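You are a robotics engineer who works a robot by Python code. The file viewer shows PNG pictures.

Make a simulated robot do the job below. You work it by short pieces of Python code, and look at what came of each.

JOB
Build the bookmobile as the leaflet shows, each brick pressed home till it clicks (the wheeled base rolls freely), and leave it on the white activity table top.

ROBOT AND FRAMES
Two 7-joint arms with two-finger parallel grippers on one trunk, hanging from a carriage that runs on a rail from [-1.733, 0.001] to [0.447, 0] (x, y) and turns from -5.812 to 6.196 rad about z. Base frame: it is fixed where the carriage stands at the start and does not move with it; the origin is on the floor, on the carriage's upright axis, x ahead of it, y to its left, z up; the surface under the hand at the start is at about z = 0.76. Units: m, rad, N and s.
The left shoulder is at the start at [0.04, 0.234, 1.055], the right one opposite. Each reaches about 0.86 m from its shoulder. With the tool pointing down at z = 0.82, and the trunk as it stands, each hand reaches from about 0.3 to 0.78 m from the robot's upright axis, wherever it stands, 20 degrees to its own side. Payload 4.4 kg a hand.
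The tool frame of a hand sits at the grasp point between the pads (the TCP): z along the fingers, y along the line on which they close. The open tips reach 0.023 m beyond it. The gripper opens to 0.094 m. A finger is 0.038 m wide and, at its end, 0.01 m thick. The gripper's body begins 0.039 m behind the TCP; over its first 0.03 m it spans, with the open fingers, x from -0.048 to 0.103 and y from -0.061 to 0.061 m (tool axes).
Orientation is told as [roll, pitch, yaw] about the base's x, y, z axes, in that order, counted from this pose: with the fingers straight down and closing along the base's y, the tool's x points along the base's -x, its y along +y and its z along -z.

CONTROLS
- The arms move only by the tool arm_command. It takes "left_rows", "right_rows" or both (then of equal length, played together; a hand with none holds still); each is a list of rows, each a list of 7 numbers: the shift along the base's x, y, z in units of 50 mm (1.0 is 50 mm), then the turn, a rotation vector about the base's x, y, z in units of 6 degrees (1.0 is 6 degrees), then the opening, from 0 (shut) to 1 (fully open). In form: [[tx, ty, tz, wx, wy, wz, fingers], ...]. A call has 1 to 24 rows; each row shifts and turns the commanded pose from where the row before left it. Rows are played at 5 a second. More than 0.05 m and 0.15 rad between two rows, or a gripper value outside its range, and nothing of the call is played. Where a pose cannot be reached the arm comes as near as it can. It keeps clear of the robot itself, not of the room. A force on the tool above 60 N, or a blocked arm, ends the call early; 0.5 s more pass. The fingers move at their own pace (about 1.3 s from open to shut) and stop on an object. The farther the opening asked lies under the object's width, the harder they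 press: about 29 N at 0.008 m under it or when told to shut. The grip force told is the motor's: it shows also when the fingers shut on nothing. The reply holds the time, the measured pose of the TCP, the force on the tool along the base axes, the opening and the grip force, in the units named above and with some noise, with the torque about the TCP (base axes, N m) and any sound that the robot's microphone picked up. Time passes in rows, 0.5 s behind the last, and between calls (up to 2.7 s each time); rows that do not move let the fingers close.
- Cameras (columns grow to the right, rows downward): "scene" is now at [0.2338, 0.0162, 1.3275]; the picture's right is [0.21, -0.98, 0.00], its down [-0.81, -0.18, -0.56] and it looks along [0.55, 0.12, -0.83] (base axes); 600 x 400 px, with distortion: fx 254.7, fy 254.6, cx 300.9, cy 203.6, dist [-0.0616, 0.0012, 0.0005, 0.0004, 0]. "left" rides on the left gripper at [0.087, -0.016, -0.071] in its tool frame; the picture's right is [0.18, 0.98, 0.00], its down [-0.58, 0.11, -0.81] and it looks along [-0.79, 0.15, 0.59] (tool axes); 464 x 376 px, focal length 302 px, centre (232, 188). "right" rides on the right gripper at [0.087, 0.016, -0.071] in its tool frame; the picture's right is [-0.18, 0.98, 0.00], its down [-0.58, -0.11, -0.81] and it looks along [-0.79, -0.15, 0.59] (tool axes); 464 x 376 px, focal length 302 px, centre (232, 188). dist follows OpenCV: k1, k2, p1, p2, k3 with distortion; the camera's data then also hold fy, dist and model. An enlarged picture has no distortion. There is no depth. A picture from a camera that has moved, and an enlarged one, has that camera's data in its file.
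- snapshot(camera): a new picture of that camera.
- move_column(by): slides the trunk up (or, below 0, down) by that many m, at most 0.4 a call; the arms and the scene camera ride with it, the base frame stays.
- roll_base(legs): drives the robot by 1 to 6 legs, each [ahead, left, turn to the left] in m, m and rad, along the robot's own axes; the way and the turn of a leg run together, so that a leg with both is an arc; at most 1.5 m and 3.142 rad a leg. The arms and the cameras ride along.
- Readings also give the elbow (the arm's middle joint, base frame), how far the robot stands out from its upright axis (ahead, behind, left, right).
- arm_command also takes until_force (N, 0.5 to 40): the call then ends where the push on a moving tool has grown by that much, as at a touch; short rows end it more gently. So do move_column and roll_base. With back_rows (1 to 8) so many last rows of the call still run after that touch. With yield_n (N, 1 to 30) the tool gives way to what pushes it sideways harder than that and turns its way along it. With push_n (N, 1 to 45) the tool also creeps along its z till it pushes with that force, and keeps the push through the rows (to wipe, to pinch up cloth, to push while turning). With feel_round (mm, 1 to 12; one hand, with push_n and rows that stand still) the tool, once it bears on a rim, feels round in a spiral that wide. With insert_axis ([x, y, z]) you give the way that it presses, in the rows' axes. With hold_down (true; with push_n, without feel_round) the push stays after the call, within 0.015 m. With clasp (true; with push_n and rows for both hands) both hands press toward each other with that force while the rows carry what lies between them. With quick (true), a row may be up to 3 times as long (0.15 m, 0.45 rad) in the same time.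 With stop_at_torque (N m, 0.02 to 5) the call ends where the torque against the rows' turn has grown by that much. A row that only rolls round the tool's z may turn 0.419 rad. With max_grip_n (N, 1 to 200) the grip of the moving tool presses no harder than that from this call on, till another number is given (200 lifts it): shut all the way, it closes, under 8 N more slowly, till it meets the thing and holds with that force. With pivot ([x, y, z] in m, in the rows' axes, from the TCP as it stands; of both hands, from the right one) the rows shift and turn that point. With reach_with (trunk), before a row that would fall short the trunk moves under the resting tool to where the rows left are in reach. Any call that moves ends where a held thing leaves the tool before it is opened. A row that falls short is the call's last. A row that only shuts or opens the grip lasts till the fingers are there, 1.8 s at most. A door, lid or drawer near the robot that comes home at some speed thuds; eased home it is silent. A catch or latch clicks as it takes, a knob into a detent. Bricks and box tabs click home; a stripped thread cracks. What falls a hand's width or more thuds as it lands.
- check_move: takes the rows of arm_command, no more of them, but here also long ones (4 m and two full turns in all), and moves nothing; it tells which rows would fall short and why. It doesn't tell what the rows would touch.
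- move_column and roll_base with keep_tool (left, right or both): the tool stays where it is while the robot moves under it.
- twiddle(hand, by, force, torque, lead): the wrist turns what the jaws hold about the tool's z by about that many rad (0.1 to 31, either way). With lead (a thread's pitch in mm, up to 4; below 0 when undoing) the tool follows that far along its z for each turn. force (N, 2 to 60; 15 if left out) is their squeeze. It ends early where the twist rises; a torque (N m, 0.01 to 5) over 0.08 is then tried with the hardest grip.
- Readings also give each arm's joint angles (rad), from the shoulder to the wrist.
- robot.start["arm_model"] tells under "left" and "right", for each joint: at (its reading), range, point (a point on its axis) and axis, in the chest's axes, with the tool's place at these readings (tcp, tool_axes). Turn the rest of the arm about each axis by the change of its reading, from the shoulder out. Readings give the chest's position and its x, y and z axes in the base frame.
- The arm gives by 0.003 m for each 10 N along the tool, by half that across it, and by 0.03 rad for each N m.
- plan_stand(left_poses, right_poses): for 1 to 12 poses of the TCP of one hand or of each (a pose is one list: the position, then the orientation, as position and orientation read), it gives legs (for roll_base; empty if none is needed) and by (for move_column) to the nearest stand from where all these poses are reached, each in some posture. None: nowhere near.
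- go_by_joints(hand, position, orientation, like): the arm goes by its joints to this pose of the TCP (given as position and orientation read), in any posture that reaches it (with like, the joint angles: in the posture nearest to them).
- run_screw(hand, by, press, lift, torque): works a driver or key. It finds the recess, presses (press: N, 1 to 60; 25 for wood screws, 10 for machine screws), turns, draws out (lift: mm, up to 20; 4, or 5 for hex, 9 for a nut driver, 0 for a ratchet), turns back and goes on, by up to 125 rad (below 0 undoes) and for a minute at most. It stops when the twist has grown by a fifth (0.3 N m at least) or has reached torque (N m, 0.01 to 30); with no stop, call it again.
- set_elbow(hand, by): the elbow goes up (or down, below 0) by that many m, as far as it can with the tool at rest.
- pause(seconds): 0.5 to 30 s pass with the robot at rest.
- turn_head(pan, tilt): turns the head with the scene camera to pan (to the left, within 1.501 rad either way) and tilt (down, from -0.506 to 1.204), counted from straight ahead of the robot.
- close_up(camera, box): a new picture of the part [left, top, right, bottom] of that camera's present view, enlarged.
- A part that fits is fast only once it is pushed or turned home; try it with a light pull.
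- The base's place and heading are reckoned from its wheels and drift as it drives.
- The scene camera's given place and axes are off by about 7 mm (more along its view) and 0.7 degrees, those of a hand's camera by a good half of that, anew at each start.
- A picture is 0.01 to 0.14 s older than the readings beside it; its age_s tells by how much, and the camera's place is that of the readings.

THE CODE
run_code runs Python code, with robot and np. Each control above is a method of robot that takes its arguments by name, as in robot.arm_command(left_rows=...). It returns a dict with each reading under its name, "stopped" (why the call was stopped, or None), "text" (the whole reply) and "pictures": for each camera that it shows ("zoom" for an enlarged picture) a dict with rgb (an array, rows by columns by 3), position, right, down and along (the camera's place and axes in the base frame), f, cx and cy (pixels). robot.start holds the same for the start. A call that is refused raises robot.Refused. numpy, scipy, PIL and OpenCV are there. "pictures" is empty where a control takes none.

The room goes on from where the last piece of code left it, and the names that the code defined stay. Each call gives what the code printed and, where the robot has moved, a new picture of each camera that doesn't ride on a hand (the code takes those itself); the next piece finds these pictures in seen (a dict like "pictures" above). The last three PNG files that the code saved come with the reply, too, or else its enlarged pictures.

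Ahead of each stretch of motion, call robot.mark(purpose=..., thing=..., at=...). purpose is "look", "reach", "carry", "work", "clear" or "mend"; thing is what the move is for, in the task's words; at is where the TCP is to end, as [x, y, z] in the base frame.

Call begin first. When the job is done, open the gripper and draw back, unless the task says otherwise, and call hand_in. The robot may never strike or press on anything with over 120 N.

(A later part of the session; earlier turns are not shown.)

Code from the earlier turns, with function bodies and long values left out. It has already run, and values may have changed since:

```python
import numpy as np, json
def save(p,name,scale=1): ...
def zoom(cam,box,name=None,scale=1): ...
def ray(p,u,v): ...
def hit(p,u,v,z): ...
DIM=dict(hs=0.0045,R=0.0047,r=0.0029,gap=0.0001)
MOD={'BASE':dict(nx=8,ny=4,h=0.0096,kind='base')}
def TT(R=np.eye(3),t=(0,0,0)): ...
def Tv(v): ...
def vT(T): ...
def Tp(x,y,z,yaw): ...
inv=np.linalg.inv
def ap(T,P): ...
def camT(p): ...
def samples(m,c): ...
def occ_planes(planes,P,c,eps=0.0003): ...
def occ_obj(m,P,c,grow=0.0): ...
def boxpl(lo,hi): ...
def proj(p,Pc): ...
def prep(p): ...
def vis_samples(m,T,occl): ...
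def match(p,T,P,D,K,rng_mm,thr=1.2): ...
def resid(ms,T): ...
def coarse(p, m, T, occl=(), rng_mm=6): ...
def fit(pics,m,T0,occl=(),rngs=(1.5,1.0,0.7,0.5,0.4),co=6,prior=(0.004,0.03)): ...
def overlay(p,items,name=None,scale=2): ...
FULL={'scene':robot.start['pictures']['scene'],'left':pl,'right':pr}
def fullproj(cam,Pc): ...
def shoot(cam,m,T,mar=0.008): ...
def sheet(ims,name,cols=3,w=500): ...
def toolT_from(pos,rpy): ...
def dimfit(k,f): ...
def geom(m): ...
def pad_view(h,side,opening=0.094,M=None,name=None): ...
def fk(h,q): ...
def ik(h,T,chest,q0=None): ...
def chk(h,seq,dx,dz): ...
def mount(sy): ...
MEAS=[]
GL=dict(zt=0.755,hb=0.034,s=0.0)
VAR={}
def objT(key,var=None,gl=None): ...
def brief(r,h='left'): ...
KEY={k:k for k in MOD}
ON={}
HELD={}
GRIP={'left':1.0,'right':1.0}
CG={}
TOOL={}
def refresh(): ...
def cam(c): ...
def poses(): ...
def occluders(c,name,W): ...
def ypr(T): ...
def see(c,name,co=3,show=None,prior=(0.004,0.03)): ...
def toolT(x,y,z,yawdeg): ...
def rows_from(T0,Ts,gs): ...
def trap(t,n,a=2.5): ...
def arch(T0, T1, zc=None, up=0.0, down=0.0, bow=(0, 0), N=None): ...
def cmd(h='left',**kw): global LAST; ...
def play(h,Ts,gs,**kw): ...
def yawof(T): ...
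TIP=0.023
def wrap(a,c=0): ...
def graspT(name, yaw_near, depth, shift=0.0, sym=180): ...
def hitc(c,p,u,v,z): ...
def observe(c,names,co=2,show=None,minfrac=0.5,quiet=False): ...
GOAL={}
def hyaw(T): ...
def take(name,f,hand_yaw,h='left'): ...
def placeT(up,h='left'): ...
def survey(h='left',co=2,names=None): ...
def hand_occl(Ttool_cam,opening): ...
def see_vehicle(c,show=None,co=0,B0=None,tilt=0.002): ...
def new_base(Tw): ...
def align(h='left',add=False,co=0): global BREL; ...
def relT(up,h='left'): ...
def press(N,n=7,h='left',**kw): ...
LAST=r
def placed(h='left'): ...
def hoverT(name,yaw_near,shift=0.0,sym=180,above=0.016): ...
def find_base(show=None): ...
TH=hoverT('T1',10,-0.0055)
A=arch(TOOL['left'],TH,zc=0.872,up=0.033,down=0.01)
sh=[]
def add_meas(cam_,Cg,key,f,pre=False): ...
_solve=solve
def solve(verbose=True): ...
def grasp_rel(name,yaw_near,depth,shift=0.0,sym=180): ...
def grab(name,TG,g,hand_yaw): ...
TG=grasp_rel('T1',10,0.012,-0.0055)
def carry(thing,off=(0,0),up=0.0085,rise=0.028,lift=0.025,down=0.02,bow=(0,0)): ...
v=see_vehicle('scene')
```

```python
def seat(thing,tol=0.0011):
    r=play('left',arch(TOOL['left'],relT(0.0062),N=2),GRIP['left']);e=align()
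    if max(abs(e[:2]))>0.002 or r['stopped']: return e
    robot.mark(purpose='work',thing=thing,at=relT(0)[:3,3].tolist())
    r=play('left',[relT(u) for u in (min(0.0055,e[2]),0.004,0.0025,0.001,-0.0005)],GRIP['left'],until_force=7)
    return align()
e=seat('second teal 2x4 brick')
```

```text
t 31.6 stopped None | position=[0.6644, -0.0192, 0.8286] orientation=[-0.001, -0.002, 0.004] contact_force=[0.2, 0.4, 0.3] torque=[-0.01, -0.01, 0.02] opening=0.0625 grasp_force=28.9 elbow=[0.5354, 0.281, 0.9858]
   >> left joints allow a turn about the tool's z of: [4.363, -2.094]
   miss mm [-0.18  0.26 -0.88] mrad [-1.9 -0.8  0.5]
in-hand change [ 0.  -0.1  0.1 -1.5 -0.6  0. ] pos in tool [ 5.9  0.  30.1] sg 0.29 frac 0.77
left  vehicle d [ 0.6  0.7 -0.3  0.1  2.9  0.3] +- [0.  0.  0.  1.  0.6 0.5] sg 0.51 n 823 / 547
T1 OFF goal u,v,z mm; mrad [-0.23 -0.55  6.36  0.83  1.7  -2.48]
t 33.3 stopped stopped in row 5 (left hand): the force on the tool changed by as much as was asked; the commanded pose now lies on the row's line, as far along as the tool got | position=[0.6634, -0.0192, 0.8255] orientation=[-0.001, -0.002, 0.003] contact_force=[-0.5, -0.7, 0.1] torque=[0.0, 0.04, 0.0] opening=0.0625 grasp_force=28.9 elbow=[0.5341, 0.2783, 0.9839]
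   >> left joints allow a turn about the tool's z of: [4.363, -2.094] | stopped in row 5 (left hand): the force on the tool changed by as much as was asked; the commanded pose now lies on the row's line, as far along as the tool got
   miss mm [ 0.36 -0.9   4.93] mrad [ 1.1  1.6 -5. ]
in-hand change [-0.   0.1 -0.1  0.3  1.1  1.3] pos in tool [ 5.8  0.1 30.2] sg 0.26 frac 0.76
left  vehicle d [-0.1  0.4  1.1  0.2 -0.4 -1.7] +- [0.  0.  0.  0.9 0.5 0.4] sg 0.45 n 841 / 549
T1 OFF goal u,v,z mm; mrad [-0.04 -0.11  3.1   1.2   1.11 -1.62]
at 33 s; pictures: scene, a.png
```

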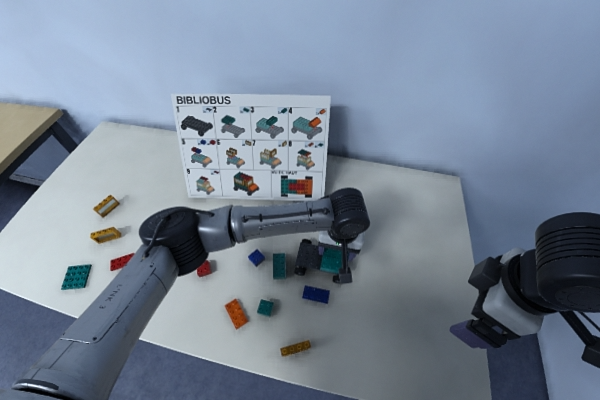

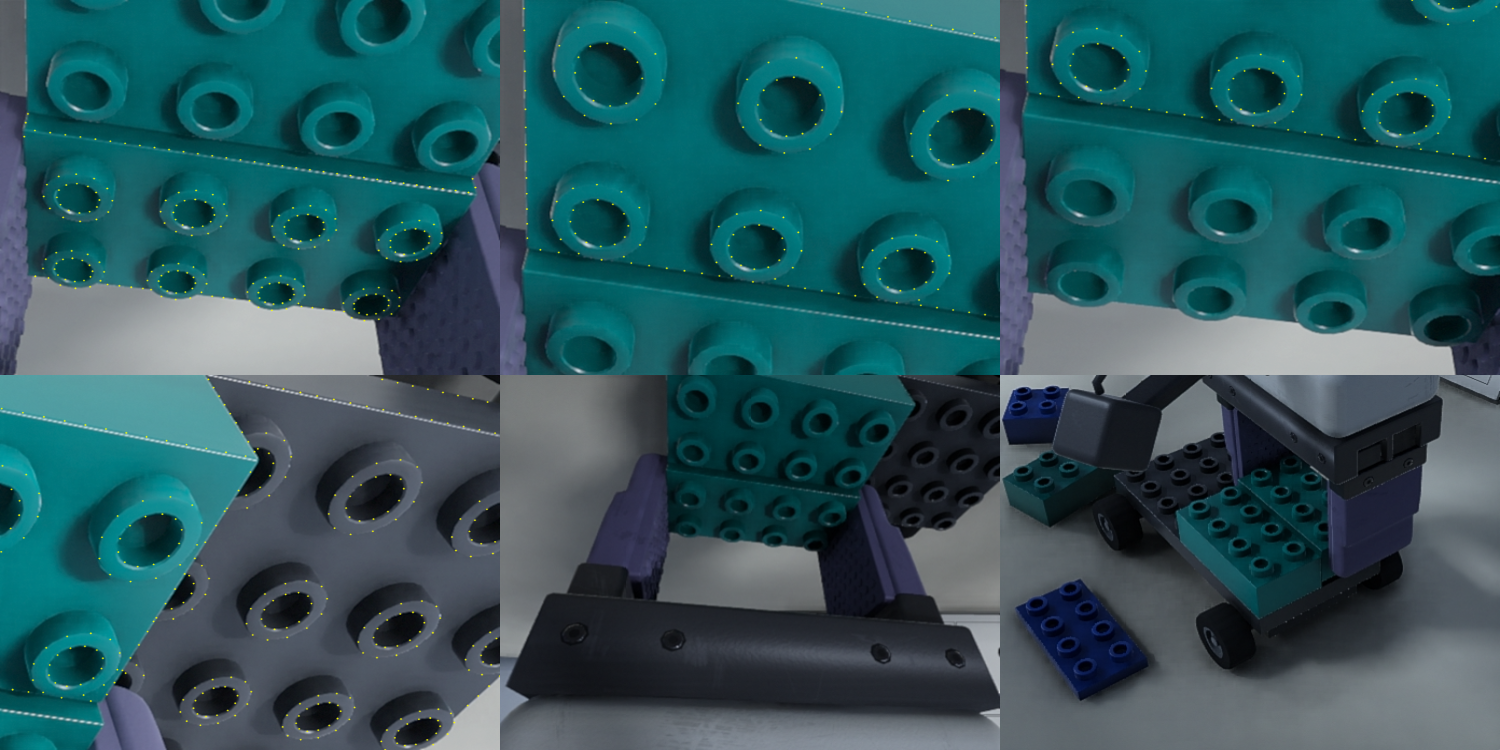

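```python
r=press(26);e=align()
if 'click' in str(r.get('heard')) and e[2]<0.0007:
    robot.mark(purpose='clear',thing='second teal 2x4 brick',at=(TOOL['left'][:3,3]+[0,0,0.04]).tolist())
    dz=r['left_contact_force'][2]*0.0005;print(dz);Tb=TOOL['left'].copy()
    r=cmd(left_rows=[[0,0,dz/0.05/2,0,0,0,0.5]]*2);refresh();print((vT(TOOL['left']@inv(Tb))[3:]*1e3).round(1),((TOOL['left']-Tb)[:3,3]*1e3).round(1));e=align()
```

```text
t 35.0 stopped None | position=[0.6627, -0.0202, 0.8215] orientation=[-0.002, 0.0, 0.003] contact_force=[-4.8, 0.6, 23.8] torque=[0.11, 0.27, 0.03] opening=0.0625 grasp_force=28.8 elbow=[0.5361, 0.2797, 0.9796]
   >> left joints allow a turn about the tool's z of: [4.363, -2.094] | heard: click
in-hand change [-0.1 -0.   0.1 -0.6  3.5  2. ] pos in tool [ 5.9  0.1 30.1] sg 0.29 frac 0.71
left  vehicle d [-0.9  1.2 -0.1  0.   1.8  6.8] +- [0.1 0.1 0.2 1.8 1.6 1.8] sg 1.6 n 470 / 552
T1 OFF goal u,v,z mm; mrad [-2.3   0.57  0.32  4.52 -1.06 -9.21]
0.0119
t 36.0 stopped None | position=[0.6645, -0.0194, 0.823] orientation=[-0.001, -0.004, 0.004] contact_force=[-0.2, -0.2, -0.9] torque=[-0.02, -0.05, -0.03] opening=0.0625 grasp_force=29.3 elbow=[0.5359, 0.2825, 0.9787]
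   >> left joints allow a turn about the tool's z of: [4.363, -2.094]
[ 3.1 -2.3  2.6] [0.7 2.8 0.2]
in-hand change [-0.  -0.   0.  -0.6  0.4  0.6] pos in tool [ 5.9  0.1 30.1] sg 0.3 frac 0.71
left  vehicle d [-0.2  0.9  0.7 -0.4 -1.4  1.5] +- [0.  0.  0.  1.  0.6 0.5] sg 0.57 n 808 / 554
T1 OFF goal u,v,z mm; mrad [-0.01 -0.09 -0.18  3.22 -1.3  -0.74]
at 36 s; pictures: scene, a.png
```

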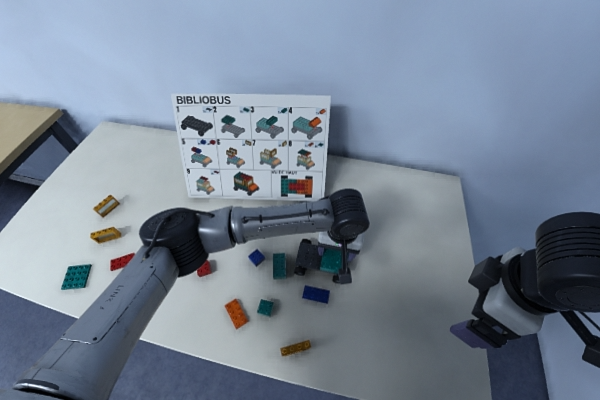

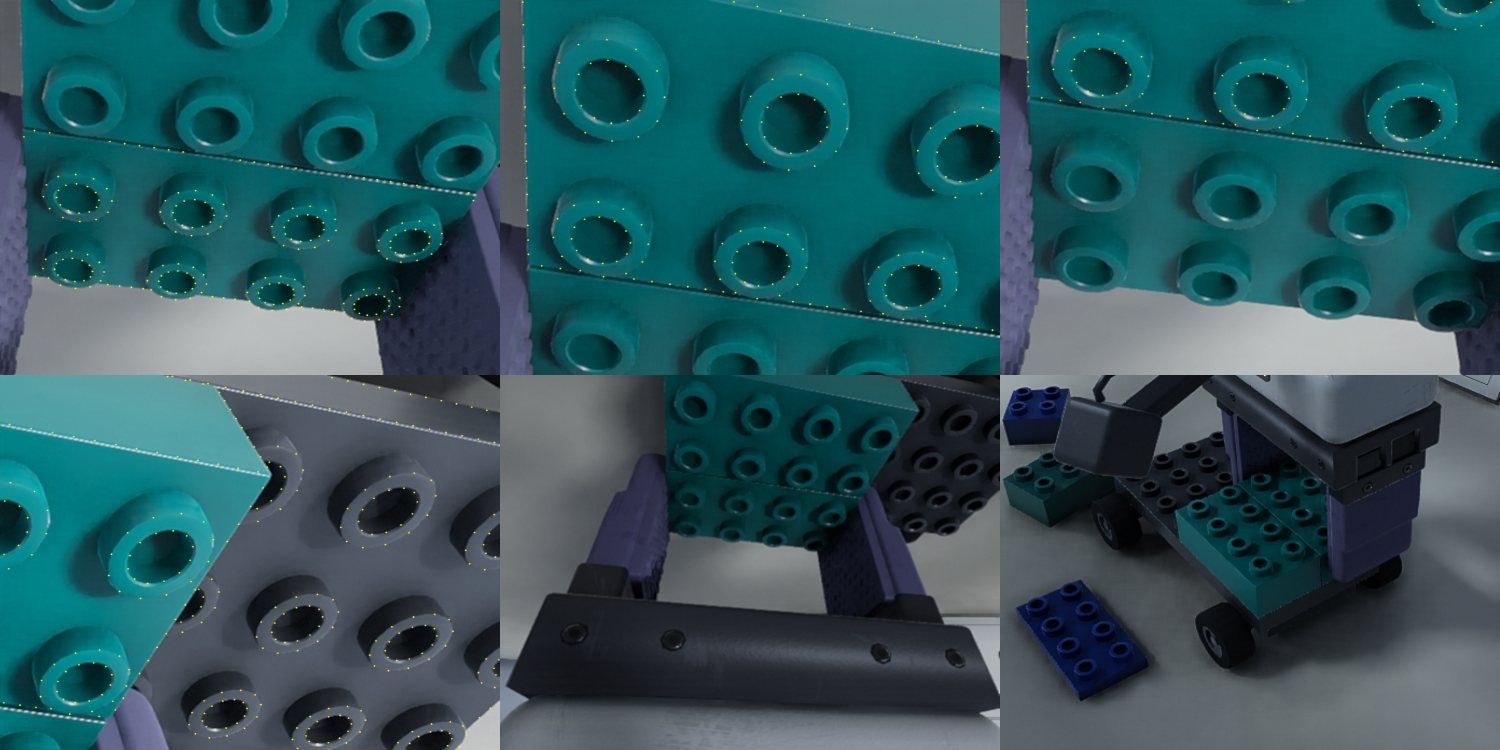

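```python
def align(h='left',add=False,co=0,onit=False):
    global BREL
    sh=[];name,Th=HELD[h];B0=None
    if onit:
        Tw=TOOL[h]@Th;B=poses()['BASE'];B0=B.copy();B0[:2,3]+=Tw[:2,3]-(B@GOAL[name])[:2,3];old=VAR[KEY['BASE']].copy();VAR[KEY['BASE']][:2]=B0[:2,3]
    f=see(h,name,1.5,sh,prior=(0.01,0.05));Tn=inv(TOOL[h])@f['W'];HELD[h]=(name,Tn)
    if onit: VAR[KEY['BASE']][:]=old
    print('in-hand change',(vT(inv(Th)@Tn)*1e3).round(1),'pos in tool',(Tn[:3,3]*1e3).round(1),'sg',round(f['sg'],2),'frac',round(f['frac'],2))
    v=see_vehicle(h,sh,co,B0);BREL=v['W']
    if add and v['sg']<0.8: add_meas(h,CG[h],KEY['BASE'],v)
    Tv_=inv(BREL)@f['W'];G=GOAL[name];e=np.r_[Tv_[:3,3]-G[:3,3],vT(Tv_@inv(G))[3:]]
    print(name,'OFF goal u,v,z mm; mrad',(e*1e3).round(2))
    sheet(sh[:4]+[np.asarray(FULL['left']['rgb']).astype(np.uint8),np.asarray(zoom('right',[190,95,350,225])['rgb']).astype(np.uint8)[::-1,::-1]],'a.png');return e
def leave_to(TH,g_open,g_next,zc,up,down=0.01,thing='',at=None,bow=(0,0)):
    r=cmd(left_rows=[[0,0,0,0,0,0,g_open]]);refresh()
    if 'left' in HELD: placed()
    assert r['left_contact_force'][2]<4 and r['left_grasp_force']<3
    A=arch(TOOL['left'],TH,zc=zc,up=up,down=down,bow=bow);z0=TOOL['left'][2,3]
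    i0=next(i for i,T in enumerate(A) if T[2,3]-z0>=up-1e-4)+1
    gs=[g_open if i<=i0 else g_next for i in range(len(A))]
    t=robot.check_move(left_rows=rows_from(TOOL['left'],A,gs)[:24])['text'];print(len(A),t);assert t.startswith('every')
    robot.mark(purpose='reach',thing=thing,at=at)
    return play('left',A,gs)
def next_part(name,thing,yaw,shift,depth,g_open,g_next,zc,up,sym=180,bow=(0,0),down=0.01):
    for c in ('scene','right'):
        f=see(c,name,3)
        if f: print('pre-check',c,(f['d']*1e3).round(1),round(f['sg'],2),round(f['frac'],2))
    r=leave_to(hoverT(name,yaw,shift,sym),g_open,g_next,zc,up,down,thing,graspT(name,yaw,depth,shift,sym)[:3,3].tolist(),bow)
    sh=[];observe('left',[name],co=3,show=sh);v=find_base(sh)
    sheet(sh[:2]+[np.asarray(FULL['left']['rgb']).astype(np.uint8)],'a.png')
next_part('T3','third teal 2x4 brick',-75,0.0055,0.014,0.83,0.83,0.86,0.024)
```

```text
pre-check scene [-0.2  0.3 -0.5 13.8  0.9  0.9] 0.18 1.0
pre-check right [-0.5 -0.9 -0.7 -0.4 -3.  -2.9] 0.23 0.37
t 36.7 stopped None | position=[0.6646, -0.0195, 0.8233] orientation=[-0.001, -0.004, 0.004] contact_force=[-0.3, -0.3, 0.2] torque=[-0.04, 0.0, -0.02] opening=0.0785 grasp_force=0.1 elbow=[0.5341, 0.2827, 0.9834]
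   >> left joints allow a turn about the tool's z of: [4.363, -2.094]
16 every row is in reach
t 40.3 stopped None | position=[0.6034, 0.1222, 0.8222] orientation=[-0.002, 0.0, -1.297] contact_force=[0.4, 0.1, 0.9] torque=[0.0, 0.0, 0.01] opening=0.0785 grasp_force=0.0 elbow=[0.4937, 0.4278, 1.007]
   >> left joints allow a turn about the tool's z of: [3.142, -3.316]
   miss mm [-0.47  0.63 -0.06] mrad [-0.  -0.2  5.1]
left T3 d [ 0.7  0.7 -0.6  1.   1.6  0.1] sg 0.26 n 320 0.99 
right vehicle d [-1.5  0.9  1.2  1.7  2.2  0.5] +- [0.2 0.1 0.2 0.9 0.6 0.5] sg 0.34 n 1165 / 1184
at 40 s; pictures: scene, a.png
```

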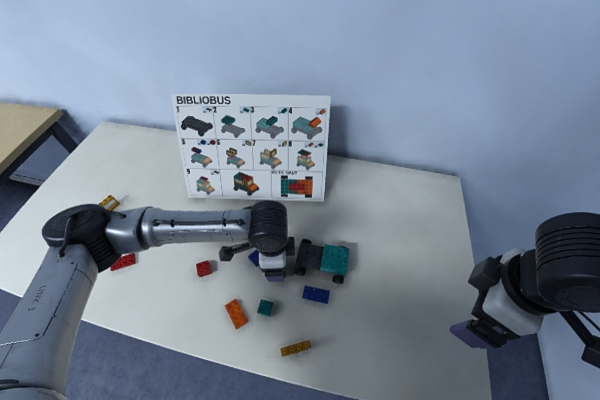

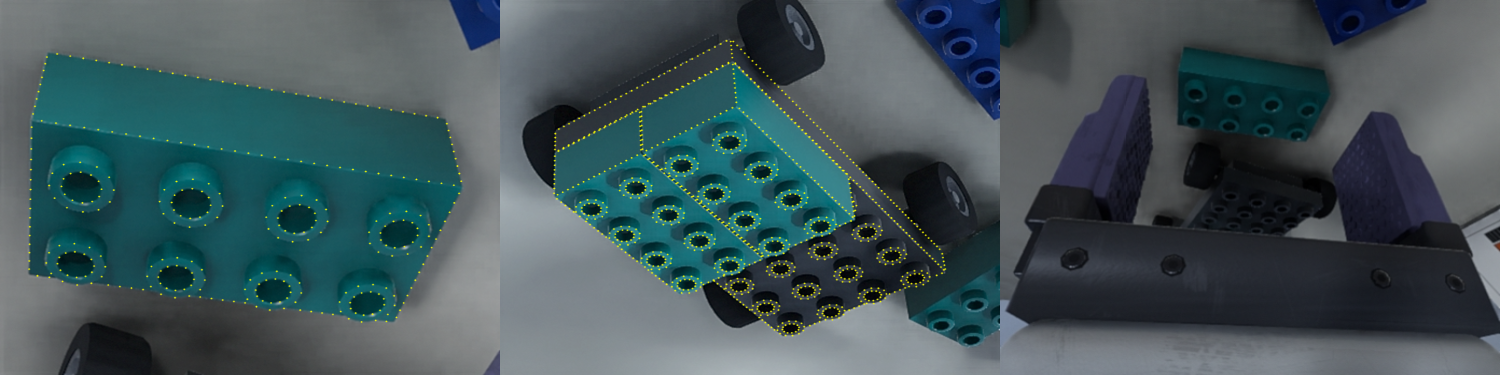

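```python
v=see_vehicle('scene');add_meas('scene',CG['scene'],KEY['BASE'],v);E=solve(False)
TG=grasp_rel('T3',-75,0.015,0.0055);grab('T3',TG,0.5,-90)
r=carry('third teal 2x4 brick',off=(0.0025,0),rise=0.016,lift=0.042,down=0.004)
e=align(co=2.5,add=True)
```

```text
scene vehicle d [ 1.  -0.5  0.2  0.8  1.8  0.9] +- [0.  0.1 0.2 1.2 1.2 0.6] sg 0.25 n 1236 / 1258
T3 seen d [ 0.3  0.3 -0.5  0.1  1.9  0.6] sg 0.28 frac 0.98
t 42.3 stopped None | position=[0.6034, 0.1212, 0.7869] orientation=[0.0, -0.002, -1.306] contact_force=[-0.1, -0.4, 0.6] torque=[-0.02, 0.0, 0.02] opening=0.0632 grasp_force=28.6 elbow=[0.488, 0.4266, 0.9908]
   >> left joints allow a turn about the tool's z of: [3.142, -3.316]
   miss mm [ 0.78 -0.73  0.  ] mrad [-0.7  0.6 -3.4]
held: d [-0.3  1.  -0.6 -2.8  1.4 -2. ] sg 0.48 frac 0.84 in tool [-5.3  0.1 27.3] z axis [-0.003 -0.002 -1.   ]
9 every row is in reach
t 44.5 stopped None | position=[0.642, 0.0357, 0.8267] orientation=[-0.005, 0.004, -1.571] contact_force=[0.8, -0.6, -0.2] torque=[-0.02, -0.04, 0.0] opening=0.0632 grasp_force=28.8 elbow=[0.5317, 0.34, 1.0113]
   >> left joints allow a turn about the tool's z of: [2.793, -3.491]
   miss mm [-1.91  0.26  1.05] mrad [8.9 3.5 0.5]
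in-hand change [ 0.  -0.4  0.2 -6.5  0.7 -0.8] pos in tool [-4.9  0.  27. ] sg 0.62 frac 0.85
left  vehicle d [ 0.6  1.6  1.2 -0.9 -2.9  1.3] +- [0.  0.  0.  1.1 0.9 0.5] sg 0.46 n 667 / 515
T3 OFF goal u,v,z mm; mrad [  2.82   0.39   8.51   3.68 -12.51  -1.6 ]
at 45 s; pictures: scene, a.png
```

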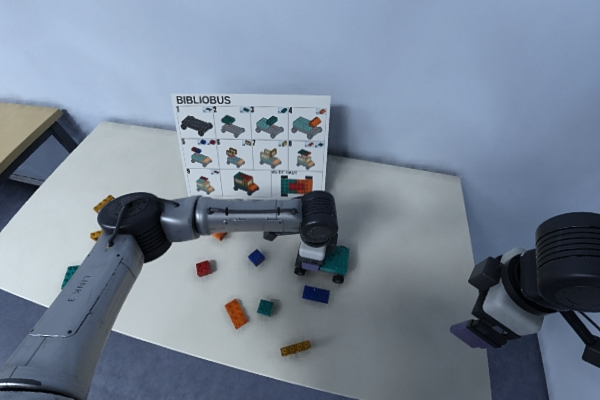

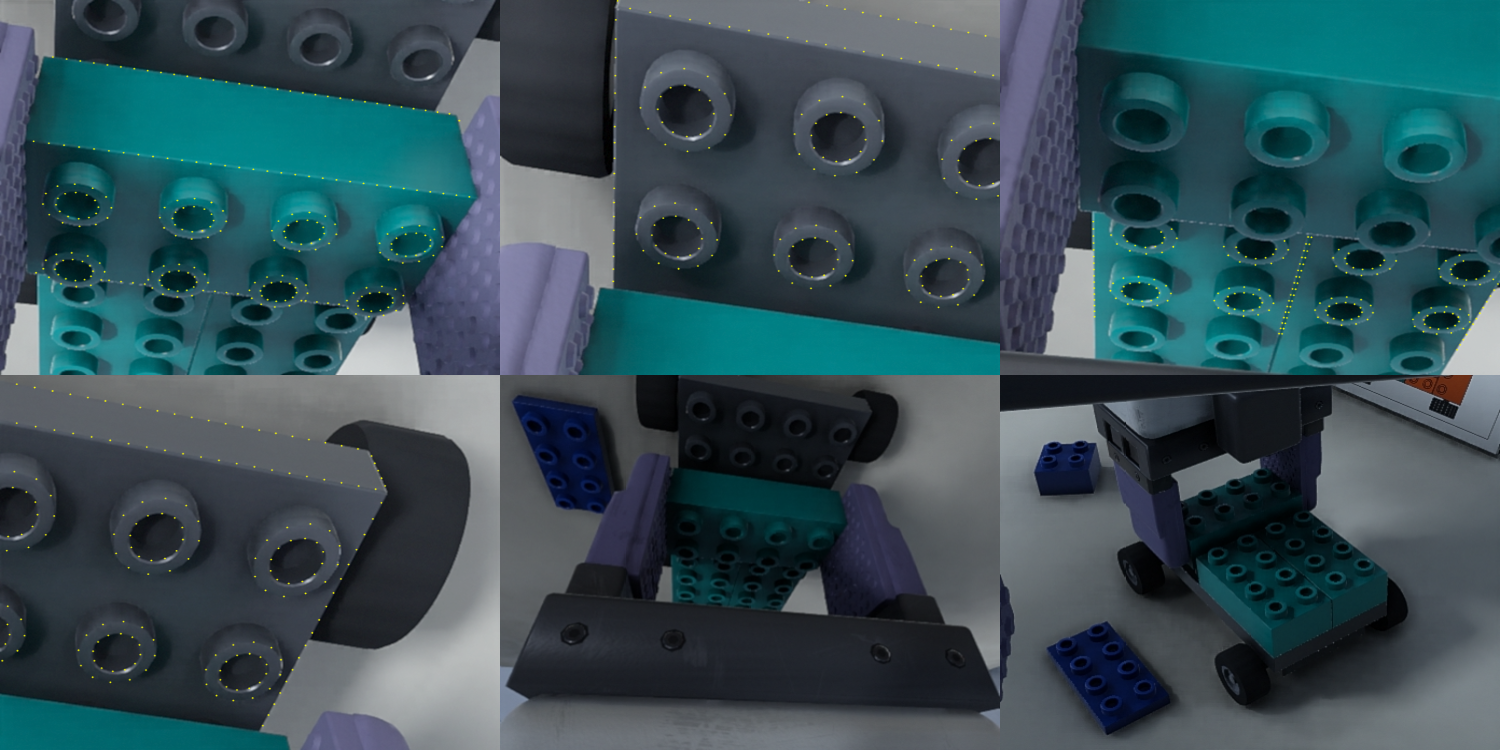

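```python
def home(thing,N=26,n=7):
    r=press(N,n);e=align(onit=True)
    if 'click' in str(r.get('heard')) and e[2]<0.0007:
        robot.mark(purpose='clear',thing=thing,at=(TOOL['left'][:3,3]+[0,0,0.04]).tolist())
        dz=r['left_contact_force'][2]*0.00048
        r=cmd(left_rows=[[0,0,dz/0.05/2,0,0,0,GRIP['left']]]*2);refresh();e=align(onit=True);return True
    return False
def entered(e): return e[2]<0.0038 and max(abs(e[:2]))<0.0006
e=seat('third teal 2x4 brick')
if entered(e): print(home('third teal 2x4 brick'))
```

```text
t 45.3 stopped None | position=[0.642, 0.0343, 0.8255] orientation=[-0.002, -0.011, -1.571] contact_force=[-0.6, 0.8, -0.6] torque=[0.01, -0.05, 0.0] opening=0.0632 grasp_force=29.0 elbow=[0.5304, 0.3428, 1.0081]
   >> left joints allow a turn about the tool's z of: [2.793, -3.491]
   miss mm [ 2.88  0.27 -0.33] mrad [-2.8 -0.3 -1.7]
in-hand change [ 0.  -0.   0.1  1.2  0.3 -0.1] pos in tool [-4.9  0.  27. ] sg 0.81 frac 0.85
left  vehicle d [ 0.3 -0.6  0.6 -1.2 -2.1  1.2] +- [0.  0.  0.  1.1 0.8 0.5] sg 0.46 n 647 / 508
T3 OFF goal u,v,z mm; mrad [ 0.54 -0.63  6.54 -0.22  3.12 -1.68]
t 47.0 stopped stopped in row 5 (left hand): the force on the tool changed by as much as was asked; the commanded pose now lies on the row's line, as far along as the tool got | position=[0.6414, 0.0338, 0.8223] orientation=[-0.002, -0.011, -1.571] contact_force=[-0.3, -0.6, -0.2] torque=[-0.03, -0.02, 0.01] opening=0.0632 grasp_force=28.9 elbow=[0.5315, 0.3435, 1.0091]
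   >> left joints allow a turn about the tool's z of: [2.793, -3.491] | stopped in row 5 (left hand): the force on the tool changed by as much as was asked; the commanded pose now lies on the row's line, as far along as the tool got
   miss mm [-0.12  0.1   3.88] mrad [-3.6 -0.7 -0.3]
in-hand change [ 0.   0.   0.   2.7 -0.7  0. ] pos in tool [-4.9  0.  26.9] sg 0.76 frac 0.85
left  vehicle d [ 0.4 -0.5  0.8 -2.  -1.4  1.6] +- [0.  0.  0.  1.  0.8 0.5] sg 0.44 n 660 / 530
T3 OFF goal u,v,z mm; mrad [-0.05  0.    3.25  0.89  5.7  -0.64]
t 48.6 stopped None | position=[0.641, 0.0331, 0.8194] orientation=[0.0, -0.017, -1.573] contact_force=[-5.4, 0.4, 24.2] torque=[0.0, 0.16, 0.06] opening=0.0632 grasp_force=29.4 elbow=[0.5297, 0.3415, 1.0043]
   >> left joints allow a turn about the tool's z of: [2.793, -3.665]
in-hand change [ 0.1  0.1  0.1  8.9 -1.6 -0.4] pos in tool [-4.9 -0.1 26.8] sg 0.5 frac 0.85
left  vehicle d [-2.1 -1.   0.8 -1.2 -0.7 -0.3] +- [0.  0.  0.  1.1 0.9 0.6] sg 0.46 n 585 / 481
T3 OFF goal u,v,z mm; mrad [-0.11  0.03  0.25  1.57 19.87 -1.84]
False
at 49 s; pictures: scene, a.png
```

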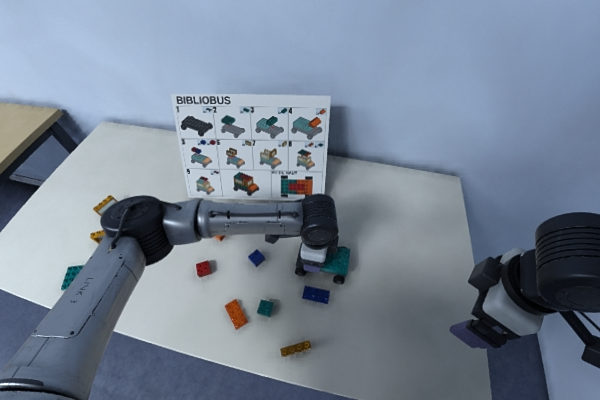

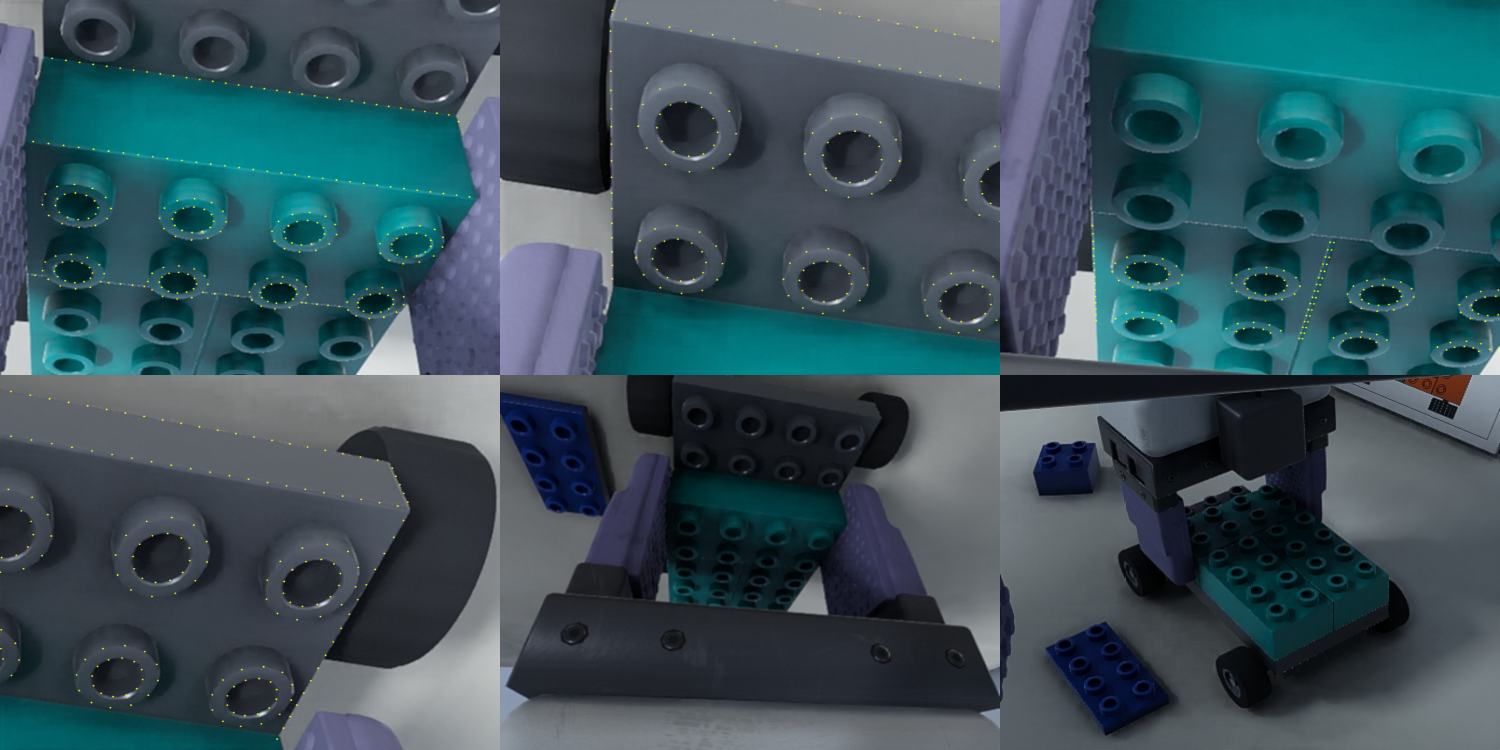

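```python
def press_level(N,e,n=6,gain=1.0):
    name,Th=HELD['left'];c=(TOOL['left']@Th)[:3,3];w=-gain*BREL[:3,:3]@np.array([e[3],e[4],0]);dt=np.cross(w,TOOL['left'][:3,3]-c)
    row=[float(x) for x in (*(dt/0.05/2),*(np.degrees(w)/6/2),GRIP['left'])]
    r=cmd(left_rows=[row]*2+[[0,0,0,0,0,0,GRIP['left']]]*(n-2),push_n=N);refresh();return r
r=press_level(33,e,gain=0.8);e=align(onit=True)
```

```text
t 50.0 stopped None | position=[0.6404, 0.0316, 0.8182] orientation=[0.002, -0.015, -1.571] contact_force=[-7.3, -0.4, 32.8] torque=[-0.08, 0.31, -0.11] opening=0.0632 grasp_force=29.0 elbow=[0.5312, 0.3415, 1.0009]
   >> left joints allow a turn about the tool's z of: [2.793, -3.665] | heard: click
in-hand change [  0.   -0.    0.4 -14.   -4.4  -2.1] pos in tool [-4.9 -0.1 26.4] sg 0.43 frac 0.84
left  vehicle d [-1.9  0.5  1.  -1.1 -0.1 -0.3] +- [0.  0.  0.  1.2 0.9 0.6] sg 0.5 n 572 / 471
T3 OFF goal u,v,z mm; mrad [-0.15 -0.01 -0.03  1.57  6.23 -1.8 ]
at 50 s; pictures: scene, a.png
```

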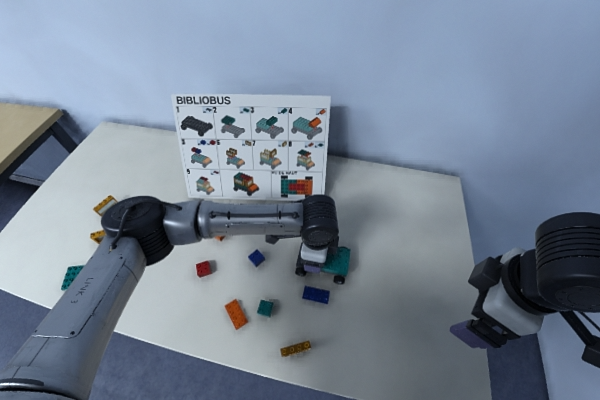

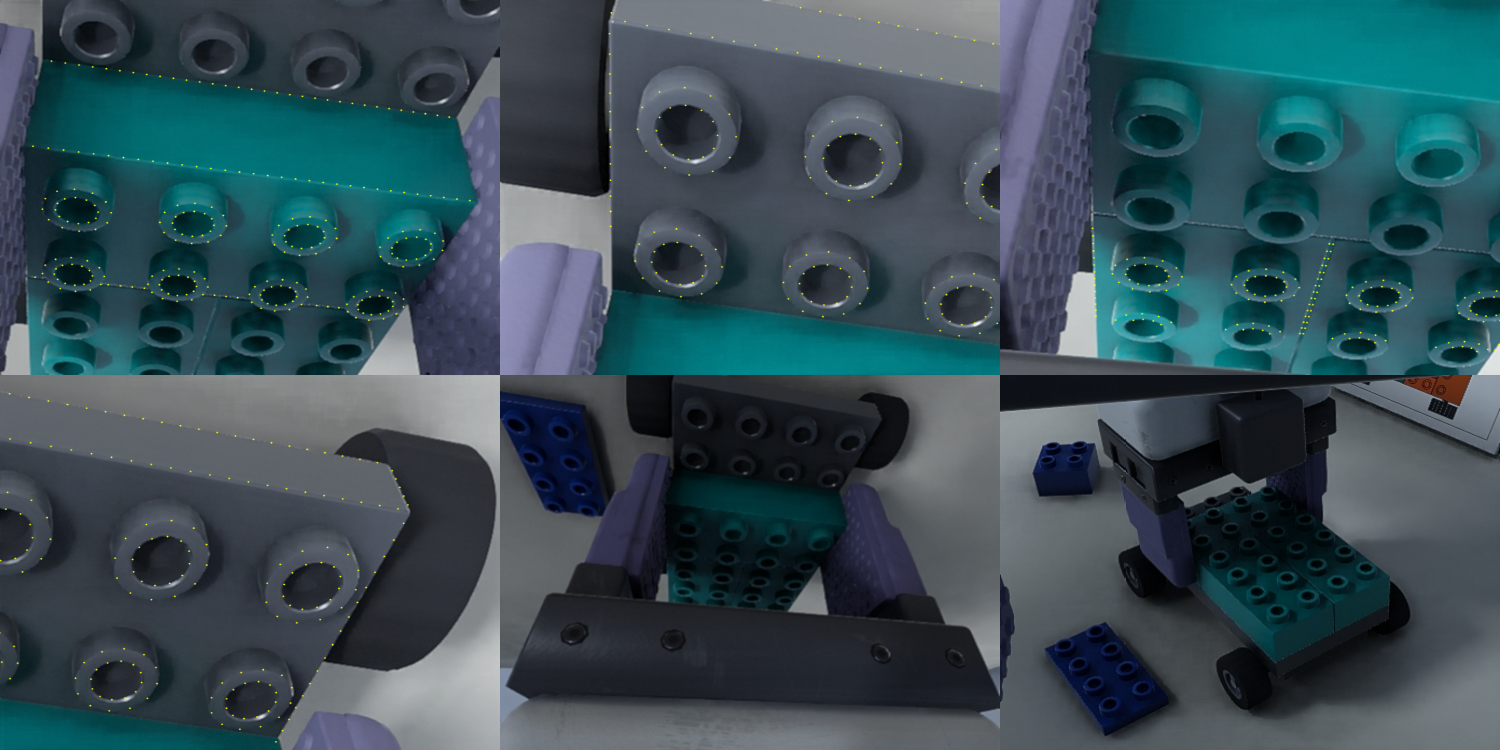

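```python
def ease(thing):
    robot.mark(purpose='clear',thing=thing,at=(TOOL['left'][:3,3]+[0,0,0.04]).tolist())
    dz=LAST['left_contact_force'][2]*0.00048
    r=cmd(left_rows=[[0,0,dz/0.05/2,0,0,0,GRIP['left']]]*2);refresh();return align(onit=True)
e=ease('third teal 2x4 brick')
assert abs(LAST['left_contact_force'][2])<3.5 and BREL[2,3]<GL['zt']+GL['hb']+0.003
next_part('S','orange slope brick',-107,0.005,0.015,0.83,0.83,0.86,0.026)
```

```text
t 50.9 stopped None | position=[0.6415, 0.0326, 0.8182] orientation=[0.003, -0.01, -1.57] contact_force=[0.1, -0.5, 0.3] torque=[0.0, -0.05, -0.01] opening=0.0632 grasp_force=28.8 elbow=[0.5305, 0.342, 1.0065]
   >> left joints allow a turn about the tool's z of: [2.793, -3.491]
in-hand change [-0.  -0.1  0.  -0.5  0.7  0.7] pos in tool [-4.8 -0.1 26.4] sg 0.41 frac 0.85
left  vehicle d [ 0.3 -0.   0.5 -0.3 -5.2 -0.8] +- [0.  0.  0.  1.2 0.9 0.7] sg 0.5 n 553 / 455
T3 OFF goal u,v,z mm; mrad [-0.03  0.02  0.07  2.18  2.33 -1.42]
pre-check scene [ 0.4 -0.3 -0.2 -8.  12.  -4.2] 0.61 0.56
t 51.6 stopped None | position=[0.6415, 0.0325, 0.8186] orientation=[0.003, -0.01, -1.57] contact_force=[0.6, -0.9, 0.4] torque=[0.01, 0.01, 0.03] opening=0.0781 grasp_force=0.1 elbow=[0.5305, 0.342, 1.0065]
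   >> left joints allow a turn about the tool's z of: [2.793, -3.491]
14 every row is in reach
t 54.8 stopped None | position=[0.6769, 0.3052, 0.8212] orientation=[0.001, -0.003, -1.86] contact_force=[0.6, 0.6, 0.5] torque=[-0.04, -0.02, -0.02] opening=0.0781 grasp_force=0.1 elbow=[0.4303, 0.5159, 1.0455]
   >> left joints allow a turn about the tool's z of: [1.92, -4.189]
   miss mm [-0.14  1.63  0.34] mrad [0.1 1.9 4.7]
left S d [-0.5  0.7  0.6  6.  -1.4 -0.6] sg 0.37 n 248 0.99 
right vehicle d [-1.2 -1.5 -0.5  1.5  3.5 -1.6] +- [0.2 0.1 0.1 0.9 0.7 0.6] sg 0.34 n 1238 / 1261
at 55 s; pictures: scene, a.png
```

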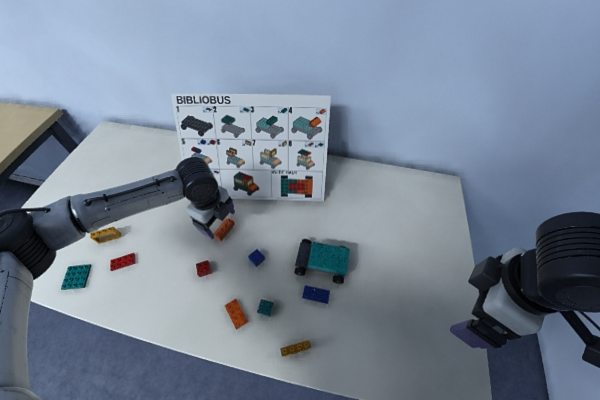

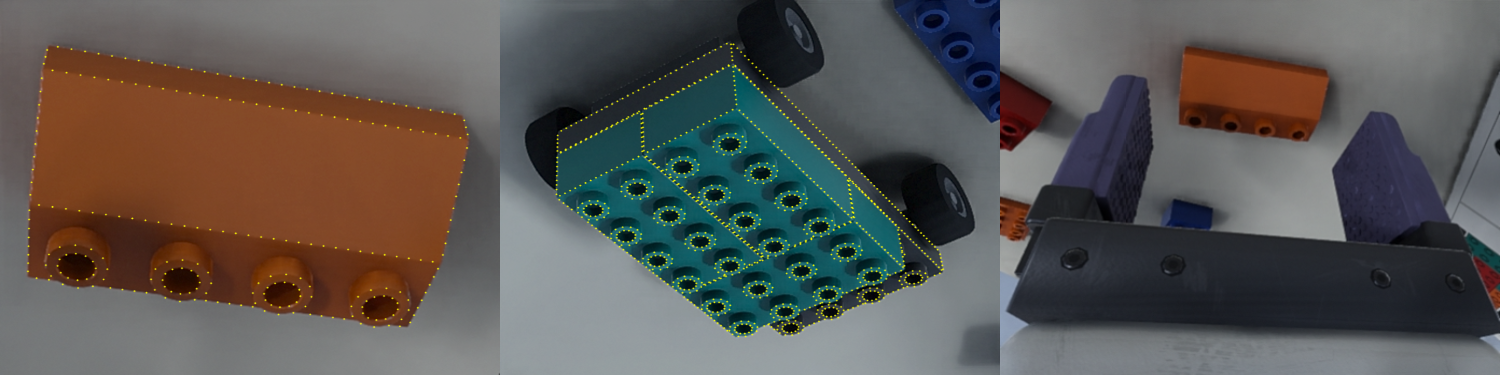

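```python
v=see_vehicle('scene');add_meas('scene',CG['scene'],KEY['BASE'],v);E=solve(False)
TG=grasp_rel('S',-107,0.016,0.005);grab('S',TG,0.5,-90)
r=carry('orange slope brick',off=(0.003,0),rise=0.016,lift=0.02,down=0.004)
e=align(co=2.5,add=True)
```

```text
scene vehicle d [1.  1.6 0.2 1.  1.6 2.1] +- [0.  0.1 0.2 1.2 1.2 0.6] sg 0.26 n 1358 / 1371
S seen d [-0.1  0.4  0.5  7.2 -3.2  1.3] sg 0.44 frac 0.99
t 56.9 stopped None | position=[0.6776, 0.3053, 0.7858] orientation=[0.005, 0.001, -1.865] contact_force=[-0.1, 0.2, 0.6] torque=[0.0, -0.02, 0.02] opening=0.0627 grasp_force=28.6 elbow=[0.432, 0.5056, 1.0319]
   >> left joints allow a turn about the tool's z of: [1.92, -4.189]
   miss mm [-1.07 -1.35 -0.87] mrad [-1.4 -6.3 -0.8]
held: d [-0.3 -0.7 -0.4  1.   0.4 -3.8] sg 0.53 frac 0.82 in tool [-4.5  0.3 26.3] z axis [-0.001  0.007 -1.   ]
12 every row is in reach
t 59.6 stopped None | position=[0.6418, 0.067, 0.8261] orientation=[0.004, 0.0, -1.56] contact_force=[-0.9, -0.4, 0.1] torque=[0.01, 0.0, 0.02] opening=0.0627 grasp_force=29.6 elbow=[0.5236, 0.3692, 1.0122]
   >> left joints allow a turn about the tool's z of: [2.793, -3.491]
   miss mm [ 0.98 -0.76  1.75] mrad [-1.2  3.1  3.1]
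in-hand change [-0.1  0.8  0.4 16.5  1.8  0.1] pos in tool [-3.7  0.2 25.8] sg 0.45 frac 0.83
left  vehicle d [-0.4  0.8  1.4 -0.2 -1.6 -1. ] +- [0.1 0.1 0.1 1.6 1.7 1.7] sg 0.57 n 298 / 301
S OFF goal u,v,z mm; mrad [  3.4   -1.53   9.24   5.13 -13.77   4.21]
at 60 s; pictures: scene, a.png
```

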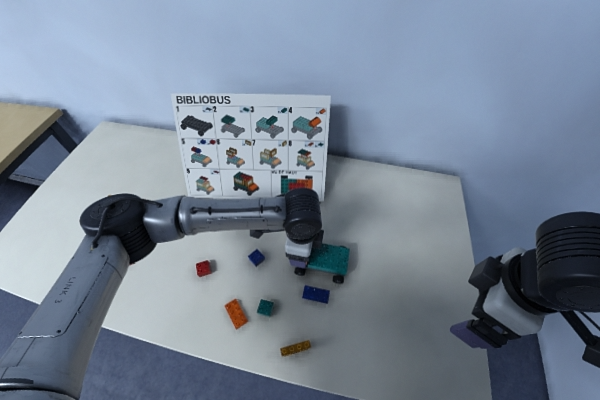

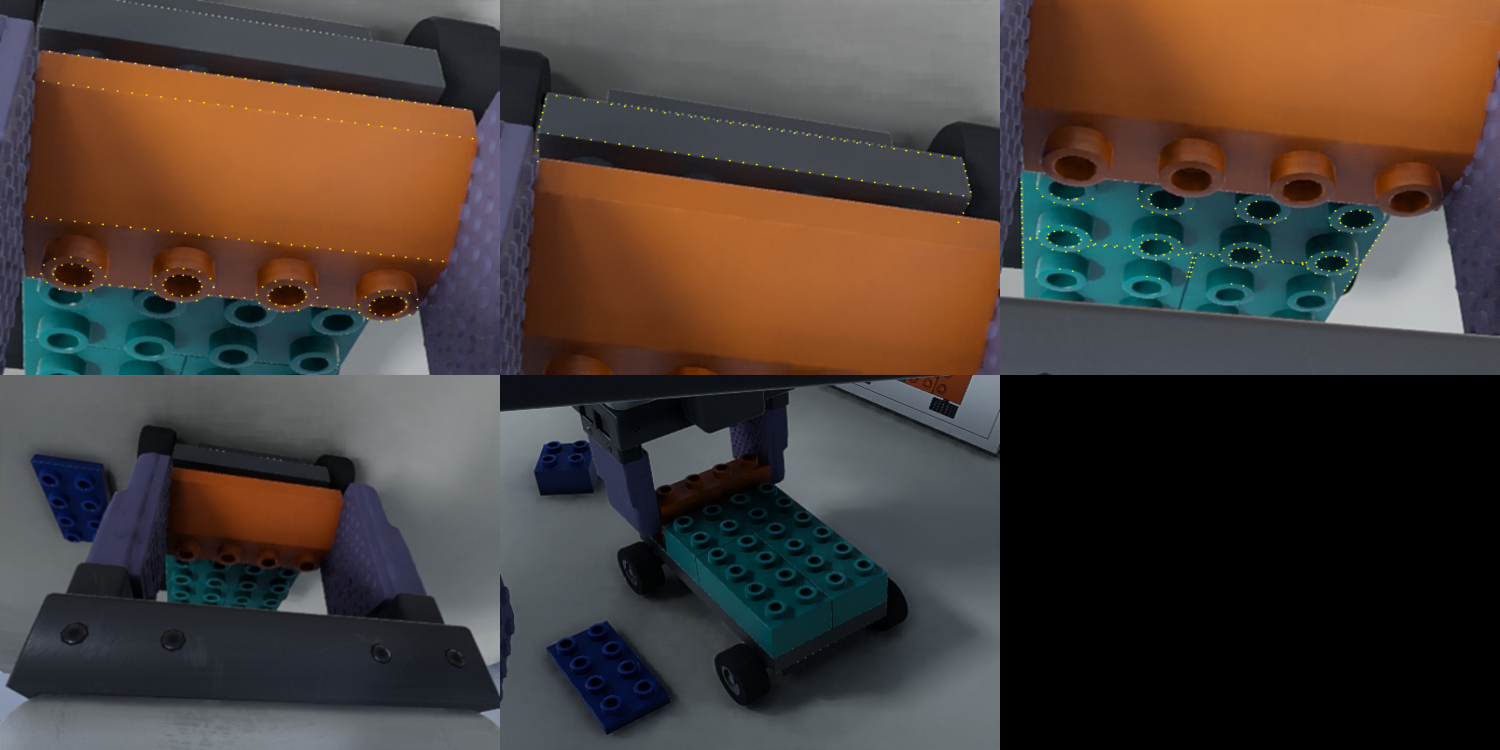

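```python
sh=[]
for lip in (0.0055,0.006,0.0064,0.007,0.0075):
    MOD['S']['lip']=lip;f=see('left','S',0,sh,prior=(0.01,0.05));Tn=inv(TOOL['left'])@f['W'];print(lip,round(f['sg'],2),f['n'],(Tn[:3,3]*1e3).round(2),Tn[:3,2].round(4))
    m=f['ms'][0];rr=((proj(m['p'],ap(f['T'],m['P']))-m['q'])*m['n']).sum(1)
    for nm,sel in (('bot',m['P'][:,2]<0.001),('lip',abs(m['P'][:,2]-lip)<1e-5),('ridge',(abs(m['P'][:,1])<1e-5)&(m['K']==0)),('back',(m['P'][:,1]<-0.015)&(m['K']==0))): print('   ',nm,sel.sum(),np.median(rr[sel]).round(2) if sel.sum() else None,end='')
    print()
save(f['p'],'a.png',2)
```

```text
0.0055 0.69 171 [-3.83  0.15 25.72] [-0.0066  0.0075 -0.9999]
    bot 32 0.22    lip 1 -1.2    ridge 32 -0.58    back 11 -1.14
0.006 0.66 171 [-3.76  0.16 25.75] [-0.0125  0.0075 -0.9999]
    bot 32 0.21    lip 1 0.33    ridge 32 -0.56    back 11 -1.48
0.0064 0.7 195 [-3.7   0.19 25.81] [-0.0238  0.0082 -0.9997]
    bot 32 0.42    lip 25 -1.85    ridge 32 -0.23    back 11 -0.46
0.007 0.6 197 [-3.79  0.17 25.77] [-0.012   0.0071 -0.9999]
    bot 32 0.26    lip 28 0.25    ridge 32 -0.48    back 11 -1.41
0.0075 0.73 194 [-3.9   0.13 25.73] [ 0.      0.0088 -1.    ]
    bot 32 0.19    lip 25 1.88    ridge 32 -0.75    back 11 -0.81
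at 60 s; pictures: a.png
```

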